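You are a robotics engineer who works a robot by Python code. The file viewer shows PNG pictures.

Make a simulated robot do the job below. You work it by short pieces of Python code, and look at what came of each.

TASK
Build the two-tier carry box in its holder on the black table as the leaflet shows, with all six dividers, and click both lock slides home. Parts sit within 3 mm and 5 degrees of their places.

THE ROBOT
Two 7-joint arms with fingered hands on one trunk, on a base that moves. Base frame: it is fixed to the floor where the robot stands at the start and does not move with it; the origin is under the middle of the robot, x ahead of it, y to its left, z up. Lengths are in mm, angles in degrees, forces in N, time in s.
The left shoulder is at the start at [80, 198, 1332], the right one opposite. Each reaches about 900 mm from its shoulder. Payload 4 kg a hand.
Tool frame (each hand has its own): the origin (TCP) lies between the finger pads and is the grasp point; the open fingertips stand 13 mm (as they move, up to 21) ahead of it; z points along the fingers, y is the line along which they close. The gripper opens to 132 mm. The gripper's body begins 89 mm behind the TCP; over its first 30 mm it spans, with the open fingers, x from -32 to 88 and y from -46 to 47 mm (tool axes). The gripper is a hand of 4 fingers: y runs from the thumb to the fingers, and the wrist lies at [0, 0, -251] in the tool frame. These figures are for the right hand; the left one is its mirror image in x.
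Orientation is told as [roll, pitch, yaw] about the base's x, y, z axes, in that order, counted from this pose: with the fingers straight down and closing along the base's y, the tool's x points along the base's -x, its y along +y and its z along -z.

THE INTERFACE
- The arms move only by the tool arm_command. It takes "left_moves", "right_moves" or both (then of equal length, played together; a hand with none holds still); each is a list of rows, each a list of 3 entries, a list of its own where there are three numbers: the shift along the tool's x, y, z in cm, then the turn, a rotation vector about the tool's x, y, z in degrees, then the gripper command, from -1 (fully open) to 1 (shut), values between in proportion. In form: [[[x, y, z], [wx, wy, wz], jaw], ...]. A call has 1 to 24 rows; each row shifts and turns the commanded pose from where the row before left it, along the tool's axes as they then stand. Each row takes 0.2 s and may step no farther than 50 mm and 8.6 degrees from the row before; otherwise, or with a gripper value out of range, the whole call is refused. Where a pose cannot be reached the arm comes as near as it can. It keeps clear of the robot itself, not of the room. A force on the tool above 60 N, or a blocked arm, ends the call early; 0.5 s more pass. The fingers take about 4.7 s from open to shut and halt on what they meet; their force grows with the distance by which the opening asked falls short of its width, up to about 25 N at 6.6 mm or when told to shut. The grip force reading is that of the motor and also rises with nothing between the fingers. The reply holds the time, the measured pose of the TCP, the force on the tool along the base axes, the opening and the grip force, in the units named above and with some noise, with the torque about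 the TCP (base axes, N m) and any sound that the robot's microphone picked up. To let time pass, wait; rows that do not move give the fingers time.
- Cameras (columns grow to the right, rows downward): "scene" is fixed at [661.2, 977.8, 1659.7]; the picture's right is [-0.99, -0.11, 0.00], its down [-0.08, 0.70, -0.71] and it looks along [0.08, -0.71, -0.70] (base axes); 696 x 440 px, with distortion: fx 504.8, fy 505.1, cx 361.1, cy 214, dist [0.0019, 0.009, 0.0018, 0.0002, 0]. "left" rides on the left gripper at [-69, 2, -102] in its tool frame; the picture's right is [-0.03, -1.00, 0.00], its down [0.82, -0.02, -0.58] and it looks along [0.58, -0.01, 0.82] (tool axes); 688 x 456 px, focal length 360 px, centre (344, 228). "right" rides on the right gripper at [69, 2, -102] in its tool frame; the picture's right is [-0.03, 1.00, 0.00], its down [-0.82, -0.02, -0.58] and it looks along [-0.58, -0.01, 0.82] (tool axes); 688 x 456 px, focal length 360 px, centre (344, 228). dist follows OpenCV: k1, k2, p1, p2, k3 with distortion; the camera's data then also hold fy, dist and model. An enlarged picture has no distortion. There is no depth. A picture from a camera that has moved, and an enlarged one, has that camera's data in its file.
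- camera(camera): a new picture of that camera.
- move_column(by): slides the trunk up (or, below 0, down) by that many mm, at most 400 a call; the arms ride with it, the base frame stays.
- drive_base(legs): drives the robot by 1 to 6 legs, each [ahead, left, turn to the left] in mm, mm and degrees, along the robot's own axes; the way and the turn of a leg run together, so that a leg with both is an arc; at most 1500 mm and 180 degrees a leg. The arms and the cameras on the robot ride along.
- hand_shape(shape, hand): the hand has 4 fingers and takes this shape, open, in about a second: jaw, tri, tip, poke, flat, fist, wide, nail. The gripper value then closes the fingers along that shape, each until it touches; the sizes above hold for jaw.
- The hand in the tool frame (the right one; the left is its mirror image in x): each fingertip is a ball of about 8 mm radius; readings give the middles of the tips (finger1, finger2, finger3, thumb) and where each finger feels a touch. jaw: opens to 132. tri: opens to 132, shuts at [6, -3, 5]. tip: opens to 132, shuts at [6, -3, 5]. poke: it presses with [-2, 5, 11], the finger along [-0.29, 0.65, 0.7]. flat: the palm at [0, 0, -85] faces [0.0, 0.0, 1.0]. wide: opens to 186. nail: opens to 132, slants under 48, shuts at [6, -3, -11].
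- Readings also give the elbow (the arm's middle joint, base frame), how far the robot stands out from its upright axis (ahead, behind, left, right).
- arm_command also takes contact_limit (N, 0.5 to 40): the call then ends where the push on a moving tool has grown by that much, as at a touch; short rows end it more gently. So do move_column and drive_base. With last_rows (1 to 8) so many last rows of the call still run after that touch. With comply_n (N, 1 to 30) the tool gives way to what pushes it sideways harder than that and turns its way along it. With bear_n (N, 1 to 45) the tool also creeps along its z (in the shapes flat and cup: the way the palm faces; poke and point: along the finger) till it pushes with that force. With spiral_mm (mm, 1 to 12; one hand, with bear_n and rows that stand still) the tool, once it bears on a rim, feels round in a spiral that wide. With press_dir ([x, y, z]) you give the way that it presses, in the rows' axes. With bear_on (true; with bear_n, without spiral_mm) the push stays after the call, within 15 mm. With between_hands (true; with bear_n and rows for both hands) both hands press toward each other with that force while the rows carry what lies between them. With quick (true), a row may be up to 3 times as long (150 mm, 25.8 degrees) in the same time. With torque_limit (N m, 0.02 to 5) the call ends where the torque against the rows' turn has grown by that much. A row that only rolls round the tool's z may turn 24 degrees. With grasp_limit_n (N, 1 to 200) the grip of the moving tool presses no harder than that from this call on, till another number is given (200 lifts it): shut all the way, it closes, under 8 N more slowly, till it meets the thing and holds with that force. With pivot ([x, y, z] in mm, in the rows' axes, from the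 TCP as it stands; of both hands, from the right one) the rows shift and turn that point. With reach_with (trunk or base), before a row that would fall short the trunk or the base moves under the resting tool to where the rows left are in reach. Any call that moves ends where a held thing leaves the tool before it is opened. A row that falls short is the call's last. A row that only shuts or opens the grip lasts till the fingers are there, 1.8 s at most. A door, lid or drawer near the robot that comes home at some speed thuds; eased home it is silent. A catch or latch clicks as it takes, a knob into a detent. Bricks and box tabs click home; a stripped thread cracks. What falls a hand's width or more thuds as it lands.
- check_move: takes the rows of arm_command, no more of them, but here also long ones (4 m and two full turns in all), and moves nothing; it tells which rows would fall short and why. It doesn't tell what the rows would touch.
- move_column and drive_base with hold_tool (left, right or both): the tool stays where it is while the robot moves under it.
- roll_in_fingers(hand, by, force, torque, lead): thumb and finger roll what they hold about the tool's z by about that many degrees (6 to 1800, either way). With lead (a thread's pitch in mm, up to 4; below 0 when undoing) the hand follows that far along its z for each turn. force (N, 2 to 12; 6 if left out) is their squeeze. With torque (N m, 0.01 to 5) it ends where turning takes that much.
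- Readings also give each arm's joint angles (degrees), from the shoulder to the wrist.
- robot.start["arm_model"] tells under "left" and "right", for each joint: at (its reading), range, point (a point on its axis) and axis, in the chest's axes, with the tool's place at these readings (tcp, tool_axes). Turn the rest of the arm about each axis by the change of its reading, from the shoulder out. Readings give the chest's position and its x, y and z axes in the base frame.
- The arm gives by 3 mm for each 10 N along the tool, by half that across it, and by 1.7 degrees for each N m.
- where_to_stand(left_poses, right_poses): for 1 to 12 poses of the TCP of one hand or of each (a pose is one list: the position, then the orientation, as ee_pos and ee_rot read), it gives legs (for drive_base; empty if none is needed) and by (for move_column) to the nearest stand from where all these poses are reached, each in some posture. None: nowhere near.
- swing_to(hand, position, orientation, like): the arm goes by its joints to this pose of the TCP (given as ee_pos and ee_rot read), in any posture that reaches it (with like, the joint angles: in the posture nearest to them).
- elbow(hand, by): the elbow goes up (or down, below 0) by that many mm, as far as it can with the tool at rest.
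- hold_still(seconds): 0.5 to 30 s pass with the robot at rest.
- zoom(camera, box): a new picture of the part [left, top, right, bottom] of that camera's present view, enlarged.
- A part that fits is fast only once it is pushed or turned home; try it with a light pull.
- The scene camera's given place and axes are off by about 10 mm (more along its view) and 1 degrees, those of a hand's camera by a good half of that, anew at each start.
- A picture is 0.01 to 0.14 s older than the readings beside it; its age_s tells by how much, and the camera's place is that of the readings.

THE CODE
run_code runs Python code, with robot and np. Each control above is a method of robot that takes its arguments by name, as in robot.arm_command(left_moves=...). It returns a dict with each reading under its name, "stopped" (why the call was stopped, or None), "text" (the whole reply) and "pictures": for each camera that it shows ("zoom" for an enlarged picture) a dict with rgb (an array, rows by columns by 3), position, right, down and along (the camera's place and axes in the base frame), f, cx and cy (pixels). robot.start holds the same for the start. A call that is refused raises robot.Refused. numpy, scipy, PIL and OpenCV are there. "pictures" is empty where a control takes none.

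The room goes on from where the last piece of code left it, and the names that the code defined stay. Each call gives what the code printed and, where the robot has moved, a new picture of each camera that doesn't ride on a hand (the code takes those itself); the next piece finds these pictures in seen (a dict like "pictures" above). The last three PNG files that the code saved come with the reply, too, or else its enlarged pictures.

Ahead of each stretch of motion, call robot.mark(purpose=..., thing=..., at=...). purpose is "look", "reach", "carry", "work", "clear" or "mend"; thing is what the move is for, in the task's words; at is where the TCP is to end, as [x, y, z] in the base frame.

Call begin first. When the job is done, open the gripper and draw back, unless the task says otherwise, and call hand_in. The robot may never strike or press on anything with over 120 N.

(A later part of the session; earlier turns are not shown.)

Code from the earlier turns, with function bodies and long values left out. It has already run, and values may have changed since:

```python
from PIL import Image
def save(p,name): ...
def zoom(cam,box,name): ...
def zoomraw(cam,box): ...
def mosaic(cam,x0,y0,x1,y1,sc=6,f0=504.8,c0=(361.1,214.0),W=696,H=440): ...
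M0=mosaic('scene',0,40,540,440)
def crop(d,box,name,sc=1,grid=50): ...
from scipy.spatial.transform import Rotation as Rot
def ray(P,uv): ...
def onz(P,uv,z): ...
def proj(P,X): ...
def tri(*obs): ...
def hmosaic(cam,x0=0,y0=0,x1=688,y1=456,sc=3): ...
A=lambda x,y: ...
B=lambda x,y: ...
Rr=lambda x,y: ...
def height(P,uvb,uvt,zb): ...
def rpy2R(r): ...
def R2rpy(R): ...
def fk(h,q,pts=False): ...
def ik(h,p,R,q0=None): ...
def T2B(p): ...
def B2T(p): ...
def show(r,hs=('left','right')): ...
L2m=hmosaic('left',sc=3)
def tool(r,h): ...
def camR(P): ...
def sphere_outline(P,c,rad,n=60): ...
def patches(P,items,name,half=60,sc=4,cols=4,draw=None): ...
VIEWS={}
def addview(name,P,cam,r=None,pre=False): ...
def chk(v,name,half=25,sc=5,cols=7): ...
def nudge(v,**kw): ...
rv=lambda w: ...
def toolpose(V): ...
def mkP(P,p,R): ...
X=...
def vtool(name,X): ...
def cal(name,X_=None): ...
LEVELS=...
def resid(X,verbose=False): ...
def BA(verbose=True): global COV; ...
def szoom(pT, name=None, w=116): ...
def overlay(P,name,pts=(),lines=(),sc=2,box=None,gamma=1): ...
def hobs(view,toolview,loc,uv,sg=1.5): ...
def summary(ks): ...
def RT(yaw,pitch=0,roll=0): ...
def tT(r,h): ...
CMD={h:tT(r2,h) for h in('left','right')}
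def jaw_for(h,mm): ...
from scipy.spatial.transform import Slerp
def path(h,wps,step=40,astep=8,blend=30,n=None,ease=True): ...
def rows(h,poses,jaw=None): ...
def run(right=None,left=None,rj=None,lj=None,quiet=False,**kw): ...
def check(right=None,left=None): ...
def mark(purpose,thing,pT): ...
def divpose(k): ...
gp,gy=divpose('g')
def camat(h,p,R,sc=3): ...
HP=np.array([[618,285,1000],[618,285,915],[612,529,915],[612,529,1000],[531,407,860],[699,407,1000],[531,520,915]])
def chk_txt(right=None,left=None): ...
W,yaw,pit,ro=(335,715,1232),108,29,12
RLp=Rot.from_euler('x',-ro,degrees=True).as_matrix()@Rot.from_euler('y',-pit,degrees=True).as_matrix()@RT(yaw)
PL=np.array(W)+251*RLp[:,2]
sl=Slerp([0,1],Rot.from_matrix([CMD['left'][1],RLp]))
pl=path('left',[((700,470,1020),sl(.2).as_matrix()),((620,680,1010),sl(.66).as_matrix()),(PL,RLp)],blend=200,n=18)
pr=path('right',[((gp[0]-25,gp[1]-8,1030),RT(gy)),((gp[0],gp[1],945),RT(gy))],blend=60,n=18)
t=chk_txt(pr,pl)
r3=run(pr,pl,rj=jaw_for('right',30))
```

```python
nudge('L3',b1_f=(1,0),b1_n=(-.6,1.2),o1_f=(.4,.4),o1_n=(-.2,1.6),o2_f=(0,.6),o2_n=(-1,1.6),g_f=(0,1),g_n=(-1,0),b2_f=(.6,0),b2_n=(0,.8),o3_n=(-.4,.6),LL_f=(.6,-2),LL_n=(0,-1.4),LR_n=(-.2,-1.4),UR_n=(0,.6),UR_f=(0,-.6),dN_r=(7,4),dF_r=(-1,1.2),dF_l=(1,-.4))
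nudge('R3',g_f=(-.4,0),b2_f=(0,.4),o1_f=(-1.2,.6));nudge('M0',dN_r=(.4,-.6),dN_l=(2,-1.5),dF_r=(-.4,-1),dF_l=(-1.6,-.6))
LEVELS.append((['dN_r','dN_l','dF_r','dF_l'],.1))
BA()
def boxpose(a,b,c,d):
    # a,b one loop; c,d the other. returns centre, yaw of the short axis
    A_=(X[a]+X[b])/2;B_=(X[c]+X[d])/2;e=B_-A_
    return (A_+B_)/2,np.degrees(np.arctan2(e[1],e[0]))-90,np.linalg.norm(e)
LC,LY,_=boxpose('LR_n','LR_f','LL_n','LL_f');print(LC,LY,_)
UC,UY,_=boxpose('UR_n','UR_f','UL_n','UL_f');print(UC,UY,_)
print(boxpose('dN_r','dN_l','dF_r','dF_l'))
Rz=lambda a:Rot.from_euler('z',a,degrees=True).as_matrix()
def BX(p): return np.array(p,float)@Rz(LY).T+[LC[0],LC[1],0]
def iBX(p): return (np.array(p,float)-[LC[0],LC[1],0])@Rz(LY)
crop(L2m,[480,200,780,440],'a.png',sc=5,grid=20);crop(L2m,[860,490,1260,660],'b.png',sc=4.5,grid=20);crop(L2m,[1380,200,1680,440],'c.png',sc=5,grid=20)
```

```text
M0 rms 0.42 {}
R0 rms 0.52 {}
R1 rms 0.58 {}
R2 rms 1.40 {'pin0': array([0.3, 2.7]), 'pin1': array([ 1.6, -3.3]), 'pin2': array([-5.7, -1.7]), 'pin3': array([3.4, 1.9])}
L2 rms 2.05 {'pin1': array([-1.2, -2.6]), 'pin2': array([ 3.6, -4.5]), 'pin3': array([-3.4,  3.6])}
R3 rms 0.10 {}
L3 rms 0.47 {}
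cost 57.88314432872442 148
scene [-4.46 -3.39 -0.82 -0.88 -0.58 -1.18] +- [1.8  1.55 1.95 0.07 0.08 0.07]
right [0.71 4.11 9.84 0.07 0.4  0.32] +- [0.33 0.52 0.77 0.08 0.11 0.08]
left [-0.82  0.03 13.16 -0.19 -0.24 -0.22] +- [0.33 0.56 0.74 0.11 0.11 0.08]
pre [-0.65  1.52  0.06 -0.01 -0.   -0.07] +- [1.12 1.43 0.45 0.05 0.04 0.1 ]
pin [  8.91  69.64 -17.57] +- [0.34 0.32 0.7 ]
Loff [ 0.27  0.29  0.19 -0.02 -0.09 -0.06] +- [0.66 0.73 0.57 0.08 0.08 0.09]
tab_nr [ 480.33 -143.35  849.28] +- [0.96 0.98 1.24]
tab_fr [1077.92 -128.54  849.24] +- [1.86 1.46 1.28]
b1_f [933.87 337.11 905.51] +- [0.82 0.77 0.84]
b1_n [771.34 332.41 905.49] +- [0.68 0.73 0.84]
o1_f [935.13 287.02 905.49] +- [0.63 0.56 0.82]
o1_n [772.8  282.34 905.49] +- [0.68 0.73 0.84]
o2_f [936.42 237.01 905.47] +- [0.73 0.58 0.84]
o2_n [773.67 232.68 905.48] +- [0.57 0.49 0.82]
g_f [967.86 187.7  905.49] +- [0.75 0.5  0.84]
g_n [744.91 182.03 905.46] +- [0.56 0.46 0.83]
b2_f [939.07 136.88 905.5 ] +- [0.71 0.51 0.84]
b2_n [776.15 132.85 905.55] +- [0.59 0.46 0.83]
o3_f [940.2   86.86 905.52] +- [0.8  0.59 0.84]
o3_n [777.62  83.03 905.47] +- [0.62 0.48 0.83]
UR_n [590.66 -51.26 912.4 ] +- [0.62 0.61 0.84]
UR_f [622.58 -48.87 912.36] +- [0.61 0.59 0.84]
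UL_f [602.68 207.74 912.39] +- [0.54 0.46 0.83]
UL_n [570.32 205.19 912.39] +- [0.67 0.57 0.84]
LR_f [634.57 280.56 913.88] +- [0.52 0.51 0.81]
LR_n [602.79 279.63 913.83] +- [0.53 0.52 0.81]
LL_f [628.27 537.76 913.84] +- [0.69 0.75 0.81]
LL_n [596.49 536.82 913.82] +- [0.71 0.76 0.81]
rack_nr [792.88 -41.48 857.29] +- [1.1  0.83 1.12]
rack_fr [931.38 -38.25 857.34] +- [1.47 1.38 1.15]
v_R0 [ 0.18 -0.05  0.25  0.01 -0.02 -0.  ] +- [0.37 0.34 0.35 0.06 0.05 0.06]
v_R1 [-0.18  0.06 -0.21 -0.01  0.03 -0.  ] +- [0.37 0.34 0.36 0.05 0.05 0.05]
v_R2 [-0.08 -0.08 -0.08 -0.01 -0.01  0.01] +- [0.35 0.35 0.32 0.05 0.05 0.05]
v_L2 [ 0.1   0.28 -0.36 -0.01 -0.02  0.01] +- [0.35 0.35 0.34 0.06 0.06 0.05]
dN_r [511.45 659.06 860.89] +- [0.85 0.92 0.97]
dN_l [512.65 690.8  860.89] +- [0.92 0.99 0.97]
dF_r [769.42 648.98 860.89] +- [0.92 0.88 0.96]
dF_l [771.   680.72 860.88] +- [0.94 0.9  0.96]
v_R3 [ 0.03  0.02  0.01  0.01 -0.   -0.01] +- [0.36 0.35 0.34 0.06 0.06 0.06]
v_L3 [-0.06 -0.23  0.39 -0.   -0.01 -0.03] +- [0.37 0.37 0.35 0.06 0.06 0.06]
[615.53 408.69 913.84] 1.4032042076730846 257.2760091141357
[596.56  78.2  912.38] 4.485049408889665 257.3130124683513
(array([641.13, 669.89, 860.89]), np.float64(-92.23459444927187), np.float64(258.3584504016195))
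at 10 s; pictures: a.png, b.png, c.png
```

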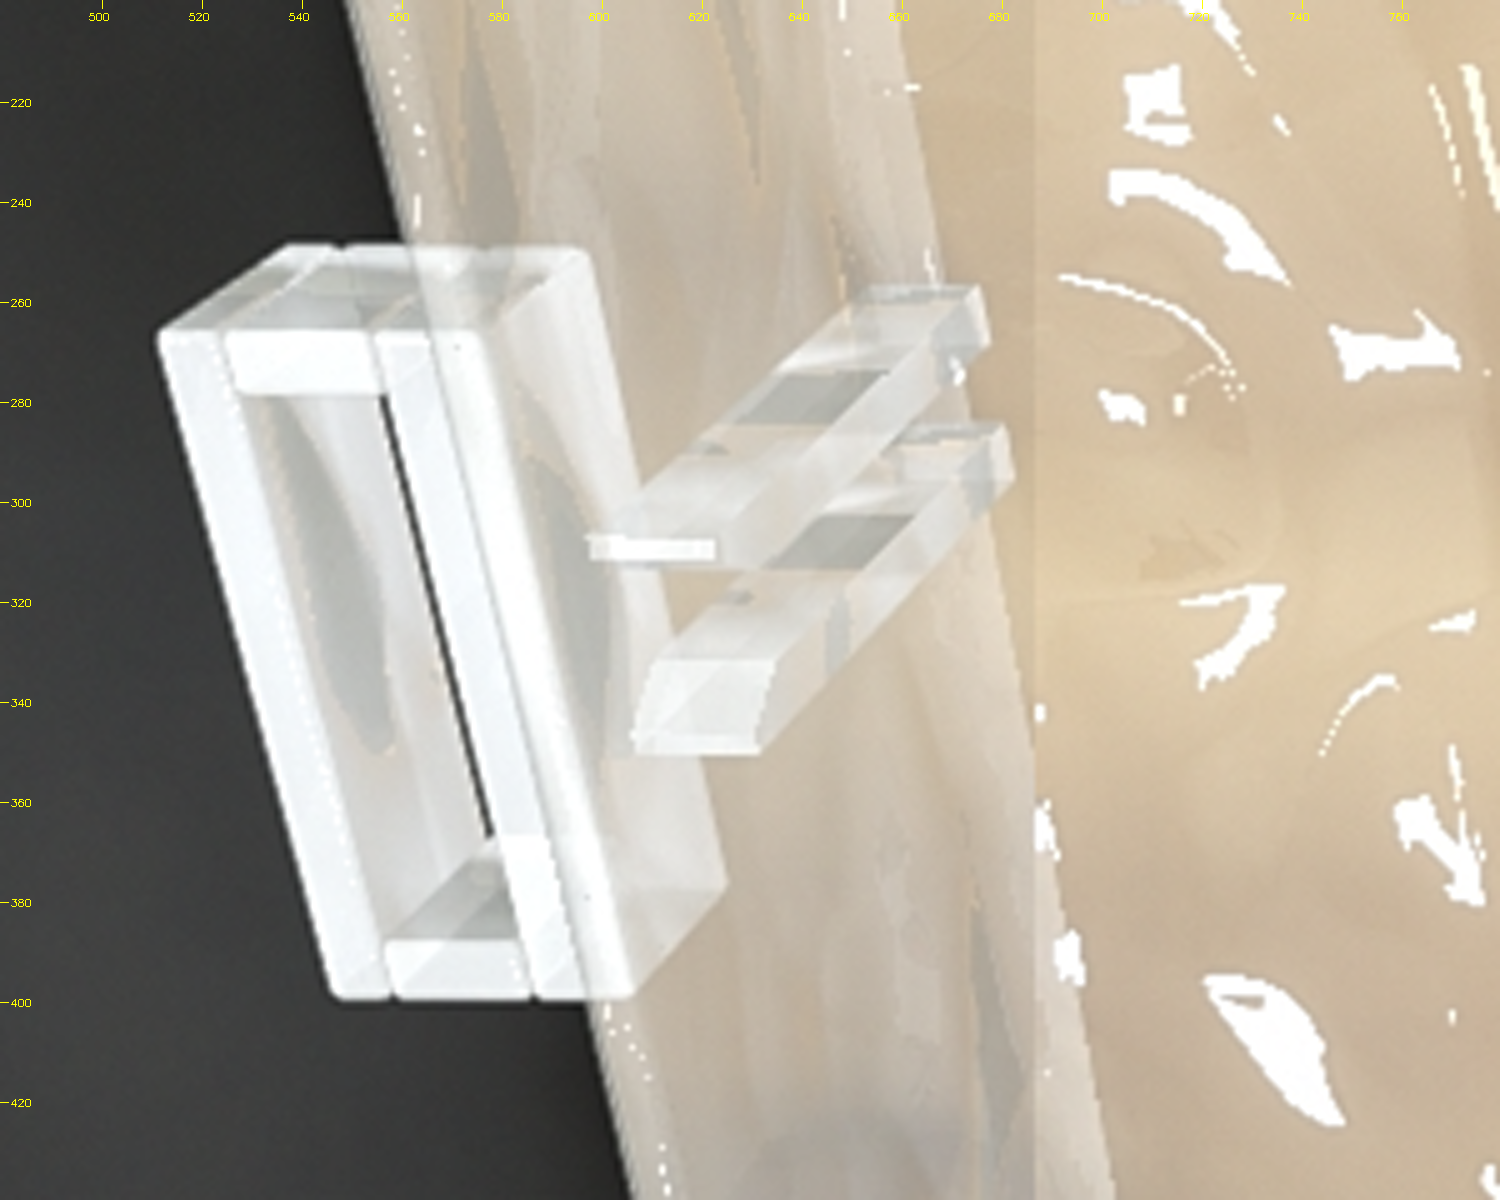

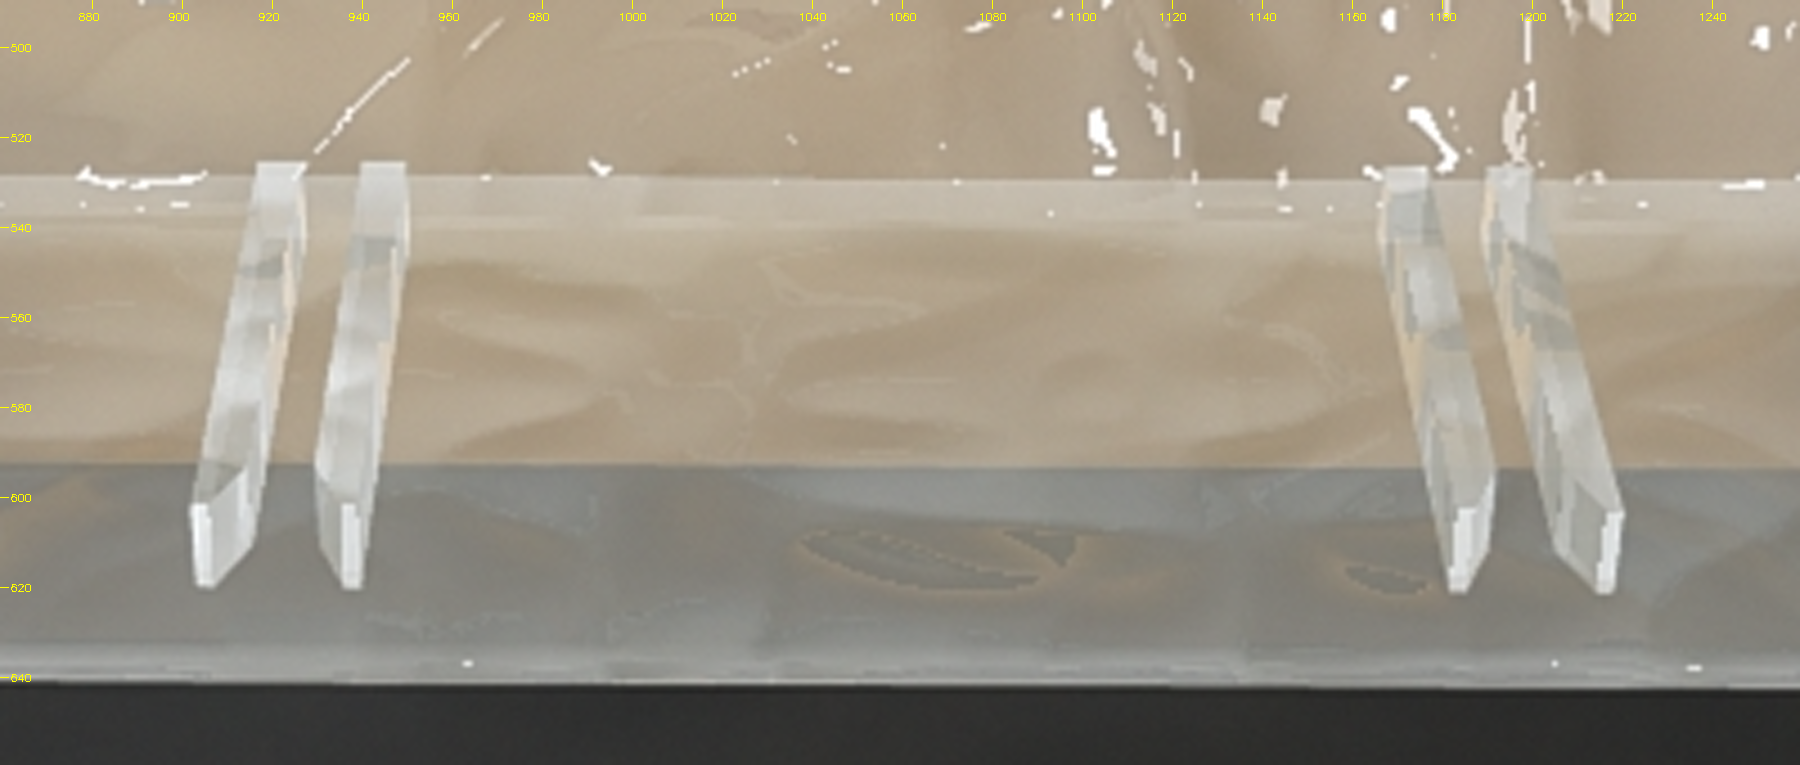

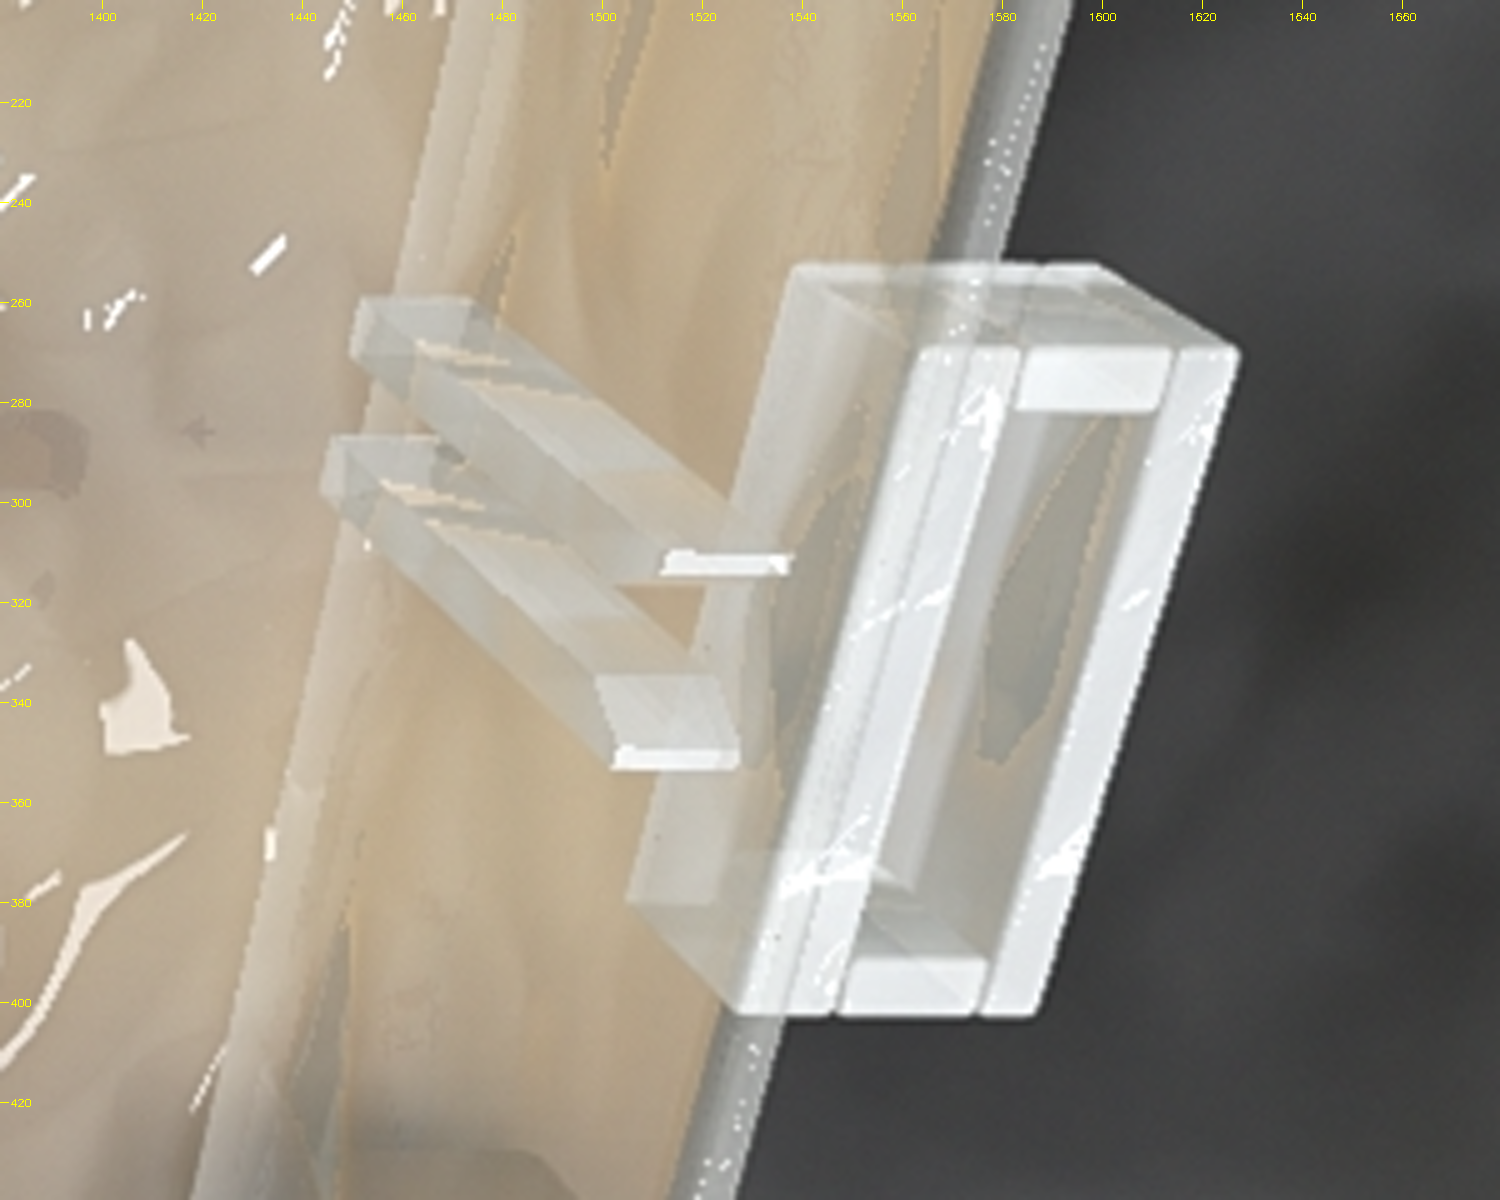

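```python
PL2=cal('L2');PM=cal('M0')
cc=lambda x,y:(1380+x/5-.4,200+y/5-.4); ca=lambda x,y:(480+x/5-.4,200+y/5-.4); cb=lambda x,y:(860+x/4.5-.4,490+y/4.5-.4); cm=lambda x,y:(2100+x/2.5-.3,780+y/2.5-.3)
for a,b in((cc(790,564),cm(832,244)),(cc(740,759),cm(895,259))):
    Q,e=tri((PL2,a),(PM,b));print('rib top',iBX(Q),e)
zr=Q[2]
print([iBX(onz(PL2,p,zr)) for p in (cc(664,564),cc(613,759),ca(590,548),ca(635,744),cb(206,586),cb(352,588),cb(1457,592),cb(1605,593))])
Q,e=tri((PL2,cc(318,492)),(PM,cm(864,513)));print('rib foot',iBX(Q),e)
print('loop',[iBX(onz(PL2,p,913.84)) for p in (cc(1015,412),cc(1158,412),cc(850,957),cc(985,959),cc(920,348))])
for z in(914,916,918): print(z,[iBX(onz(PL2,p,z)) for p in (cc(1073,0),cc(736,1199),ca(343,0),ca(632,1199),cb(0,684),cb(1799,690))], iBX(onz(PM,cm(600,137),z)))
def onplane(P,uv,p0,n):
    o,d=ray(P,uv);return o+d*np.dot(np.array(p0)-o,n)/np.dot(d,n)
bp,by=divpose('b1');n=Rz(by)[:,1]
print('blue',[ (onplane(PM,uv,bp+1.5*n,n)-bp)@Rz(by) for uv in (A(521,840),A(524,833),A(148,744),A(142,734),A(329,749))])
def sync(h,v): CMD[h]=vtool(v,X) if h=='right' else toolpose(VIEWS[v])
sync('right','R3');sync('left','L3')
gp,gy=divpose('g');print(gp,gy)
mark('reach','green long divider',(gp[0],gp[1],896))
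r=run(path('right',[((gp[0],gp[1],925),RT(gy)),((gp[0],gp[1],896),RT(gy))],step=15),rj=jaw_for('right',18))
print(r['right_fingertips'])
```

```text
rib top [   4.82 -112.36  909.78] [0.03, 0.03]
rib top [  -4.71 -112.66  909.49] [0.08, 0.08]
[array([   4.74, -106.45,  909.49]), array([  -4.66, -106.4 ,  909.49]), array([  4.85, 112.67, 909.49]), array([ -4.6 , 112.66, 909.49]), array([-82.61,  44.67, 909.49]), array([-82.72,  35.37, 909.49]), array([-82.71, -35.  , 909.49]), array([-82.75, -44.42, 909.49])]
rib foot [  -5.2  -106.39  863.05] [0.17, 0.17]
loop [array([  13.01, -118.98,  913.84]), array([  13.03, -125.59,  913.84]), array([ -12.97, -118.61,  913.84]), array([ -13.05, -125.26,  913.84]), array([  15.85, -113.77,  913.84])]
914 [array([  30.79, -116.2 ,  914.  ]), array([ -25.48, -116.31,  914.  ]), array([ 30.2, 116.3, 914. ]), array([-26.28, 116.27, 914.  ]), array([-87.17,  57.6 , 914.  ]), array([-87.12, -56.55, 914.  ])] [  42.77 -118.64  914.  ]
916 [array([  31.19, -115.24,  916.  ]), array([ -24.64, -115.35,  916.  ]), array([ 30.6 , 115.46, 916.  ]), array([-25.44, 115.43, 916.  ]), array([-85.86,  57.22, 916.  ]), array([-85.8 , -56.05, 916.  ])] [  42.18 -116.45  916.  ]
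918 [array([  31.59, -114.28,  918.  ]), array([ -23.81, -114.39,  918.  ]), array([ 31.01, 114.62, 918.  ]), array([-24.6 , 114.59, 918.  ]), array([-84.54,  56.83, 918.  ]), array([-84.49, -55.56, 918.  ])] [  41.6  -114.27  918.  ]
blue [array([-79.42,   1.5 , -46.76]), array([-80.77,   1.5 , -42.62]), array([ 79.03,   1.5 , -45.52]), array([ 81.06,   1.5 , -40.85]), array([ -0.79,   1.5 , -23.84])]
[856.38 184.87 905.48] 1.4555968670299329
right err [0.57 0.86 1.1 ] [-0.    0.1  -0.46]
t 11.1 stopped None base [332.0, 189.7, -13.4] chest [331.5, 192.4, 1422.2]
right T [856.96 185.72 897.1 ] rot [0.0, 0.1, -12.3] F [-0.4, 0.1, -0.1] M [0.03, 0.02, 0.02] open 17.7 gf 0.1 q [-13.4, 19.4, 30.2, 40.6, 144.5, 109.8, 67.0]
{"right joints allow a turn about the tool's z of": [100.0, -240.0]}
[[17.6, 15.5, 5.2], [-18.1, 16.8, 4.2], [-18.0, -16.1, 4.4], [17.1, -16.5, 4.8]]
at 11 s; pictures: scene
```

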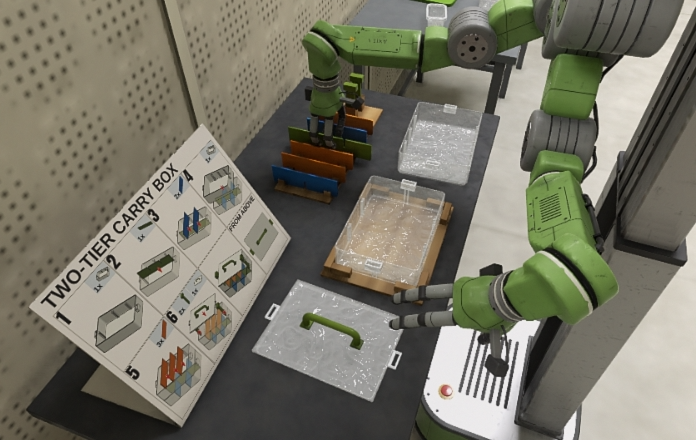

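```python
def grip(h,j,n=2,**kw):
    return run(**{h:[CMD[h]]*n,h[0]+'j':j},**kw)
def look(h,name,r,box=None,sc=3):
    P=hmosaic(h,*(box or (0,0,688,456)),sc=sc);addview(name,P,h,r);return cal(name)
CB=(229,0,229+688/3,456)
P=look('right','R4',r,CB);print(vtool('R4',X)[0],R2rpy(vtool('R4',X)[1]))
i1=overlay(P,None,lines=[proj(P,[X['g_n']*.7+.3*X['g_f'],X['g_f']])],sc=1)
r5=grip('right',1)
print(r5['text'])
P=look('right','R5',r5,CB);print(vtool('R5',X)[0],R2rpy(vtool('R5',X)[1]))
i2=overlay(P,None,lines=[proj(P,[X['g_n']*.7+.3*X['g_f'],X['g_f']])],sc=1)
Image.fromarray(np.hstack([i1,i2])).save('a.png')
```

```text
[856.95 185.8  896.97] [-0.06  0.04  1.  ]
right err [ 0.44 -0.3   0.5 ] [-0.1   0.1  -0.46]
t 12.7 stopped None base [332.0, 189.7, -13.4] chest [331.5, 192.3, 1422.2]
right T [856.82 184.56 896.5 ] rot [-0.1, 0.1, -12.3] F [0.0, -0.8, 0.4] M [0.0, 0.05, 0.01] open 0.0 gf 25.1 q [-13.4, 19.4, 30.1, 40.6, 144.6, 109.6, 67.0]
{'left_mean force': [0.01, -0.08, 0.0], 'right_mean force': [-0.29, -0.15, 0.23], 'right_touch': [[18.3, 2.7, 4.8], [-17.9, 1.4, 4.4], [-18.0, -0.3, 4.2], [17.6, 0.0, 4.3]], "right joints allow a turn about the tool's z of": [100.0, -240.0]}
time: 12.7
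left_ee_pos: [597.2, 549.3, 1017.0]
left_ee_rot: [-24.5, 20.2, 93.4]
left_force: [0.2, -0.2, 0.2]
left_mean force: [0.01, -0.08, 0.0]
left_wrist_torque: [0.0, 0.02, 0.02]
left_opening: 131.7
left_finger_force: 0.1
left_shape: jaw
left_fingertips: [[-18.8, 74.0, 4.9], [18.5, 74.5, 4.8], [18.1, -74.0, 6.0], [-18.7, -74.2, 4.9]]
left_joint angles: [95.8, -56.0, 76.6, 85.2, 141.2, 159.9, -133.5]
left_elbow: [448.6, 321.1, 1187.5]
right_ee_pos: [876.3, -17.5, 896.5]
right_ee_rot: [-0.1, 0.1, -12.3]
right_force: [0.0, -0.8, 0.4]
right_mean force: [-0.29, -0.15, 0.23]
right_wrist_torque: [0.0, 0.05, 0.01]
right_opening: 0.0
right_finger_force: 25.1
right_shape: jaw
right_fingertips: [[17.5, 7.4, 4.9], [-17.5, 7.3, 4.0], [-18.2, -4.9, 4.4], [17.6, -5.9, 3.3]]
right_touch: [[18.3, 2.7, 4.8], [-17.9, 1.4, 4.4], [-18.0, -0.3, 4.2], [17.6, 0.0, 4.3]]
right_joint angles: [-13.4, 19.4, 30.1, 40.6, 144.6, 109.6, 67.0]
right_elbow: [569.6, -15.4, 1182.1]
right joints allow a turn about the tool's z of: [100.0, -240.0]
trunk travel left (down, up): [-834.0, 6.0]
robot x, y, heading: [332.0, 189.7, -13.4]
stands out: [635.0, 275.0, 520.0, 279.0]
chest position: [331.5, 192.3, 1422.2]
chest axes: [[0.9734, -0.2289, -0.0016], [0.2289, 0.9734, -0.0004], [0.0017, 0.0, 1.0]]
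[857.22 185.3  895.88] [-0.06  0.06  1.1 ]
at 13 s; pictures: scene, a.png
```

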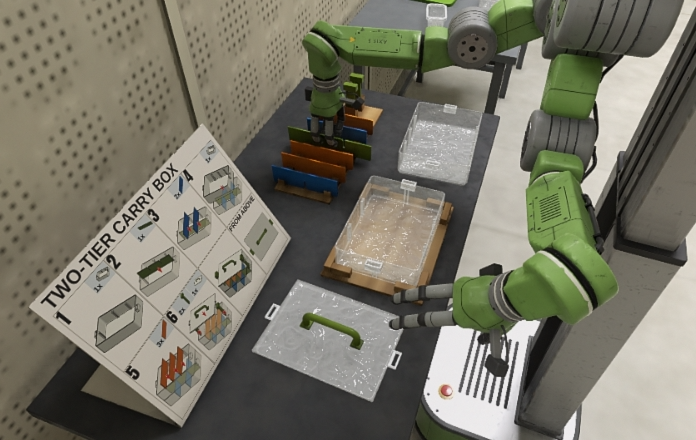

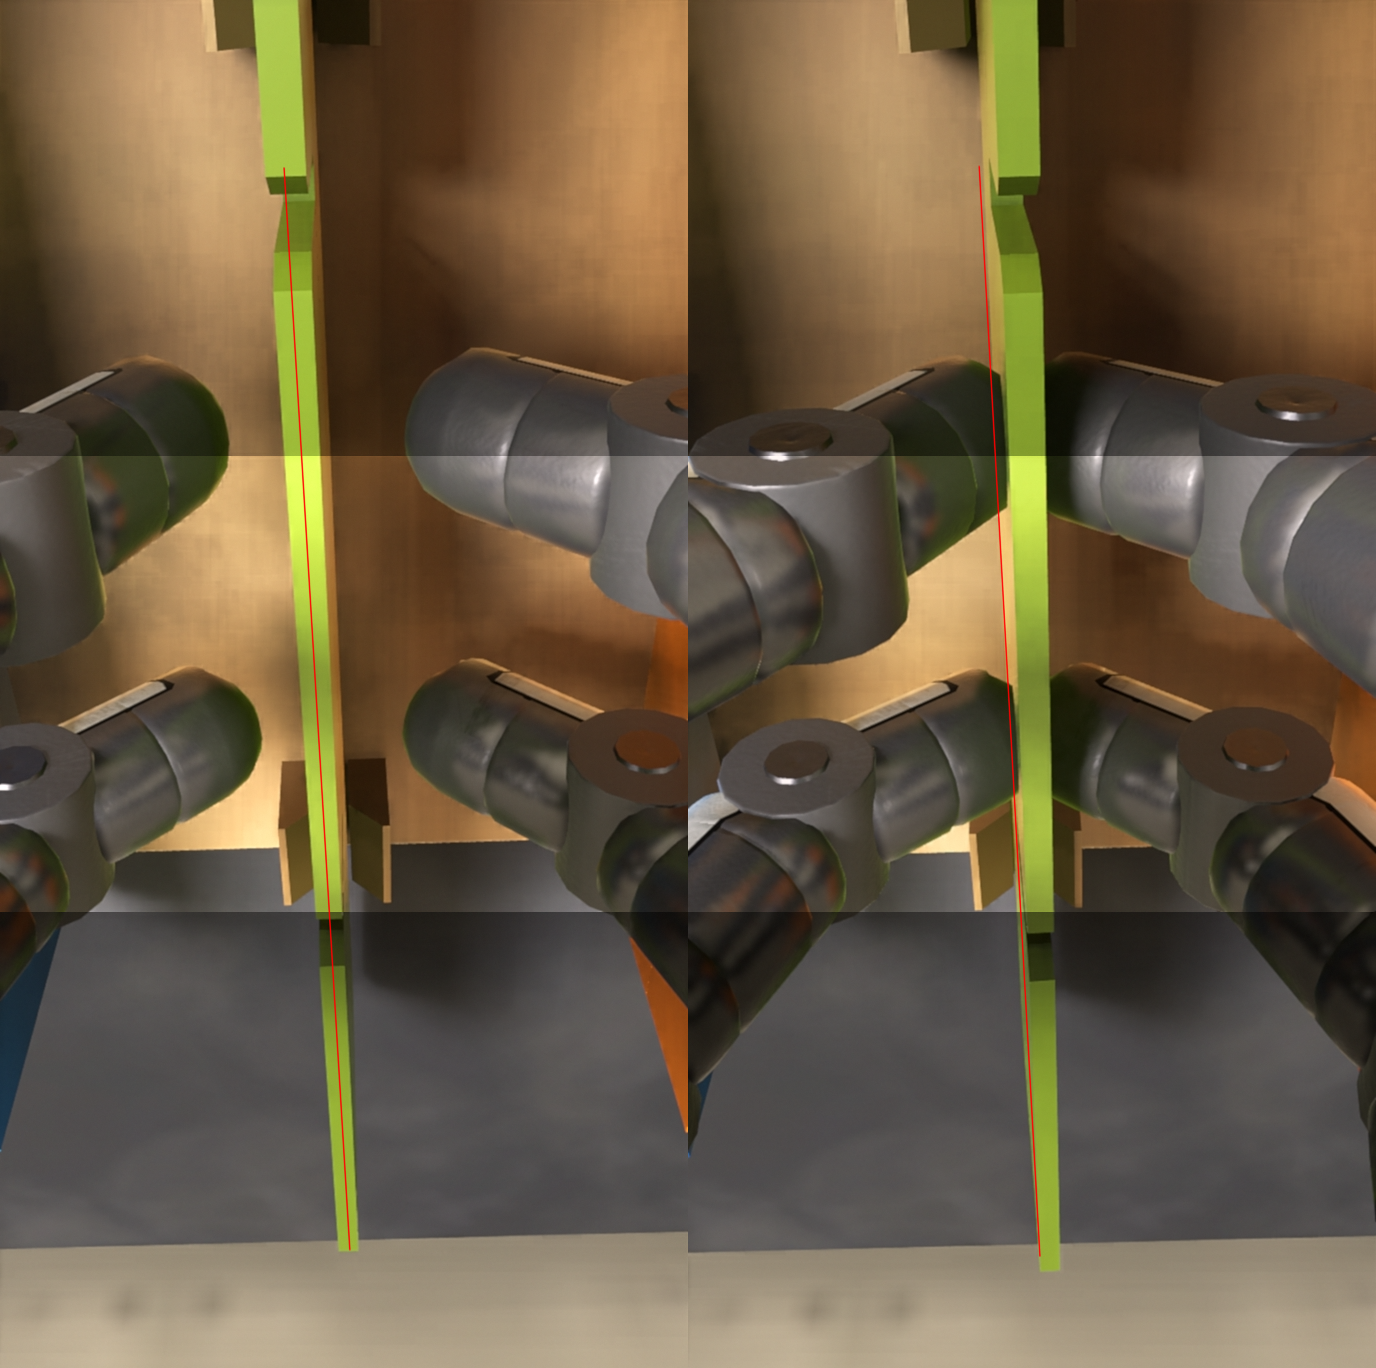

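```python
sync('right','R5');p0,Ra=CMD['right']
tgt=BX([0,0,964])
mark('carry','green long divider',BX([0,0,900]))
pr=path('right',[(p0+[0,0,78],Ra),(tgt+[25,-25,14],RT(LY+82)),(tgt,RT(LY+90))],step=32,astep=7,blend=20)
print(len(pr),chk_txt(pr))
r6=run(pr)
PR=look('right','R6',r6);PLf=look('left','L6',r6,(200,150,200+688/6*2,150+456/6*3),sc=6)
crop(PR,[0,0,2064,1368],'a.png',grid=100);save(PLf,'b.png')
def smosaic(name,box):
    addview(name,mosaic('scene',*box),'scene');return cal(name)
PS=smosaic('S6',(335,150,443,280));save(PS,'c.png')
```

```text
17 ['every row is in reach']
right err [-2.36 -0.18  1.5 ] [0.09 0.2  0.2 ]
t 16.7 stopped None base [332.0, 189.7, -13.4] chest [331.0, 194.2, 1423.4]
right T [613.17 408.52 965.5 ] rot [0.2, -0.1, 78.3] F [-0.1, 0.8, 0.3] M [-0.02, 0.04, 0.0] open 0.0 gf 25.5 q [-53.0, -10.8, 61.8, 52.4, 133.2, 130.0, 4.4]
{'right_touch': [[17.4, 2.3, 3.2], [-18.5, 2.0, 3.9], [-17.9, -1.9, 4.1], [18.2, -0.1, 4.6]], "right joints allow a turn about the tool's z of": [180.0, -190.0]}
at 17 s; pictures: scene, b.png, c.png
```

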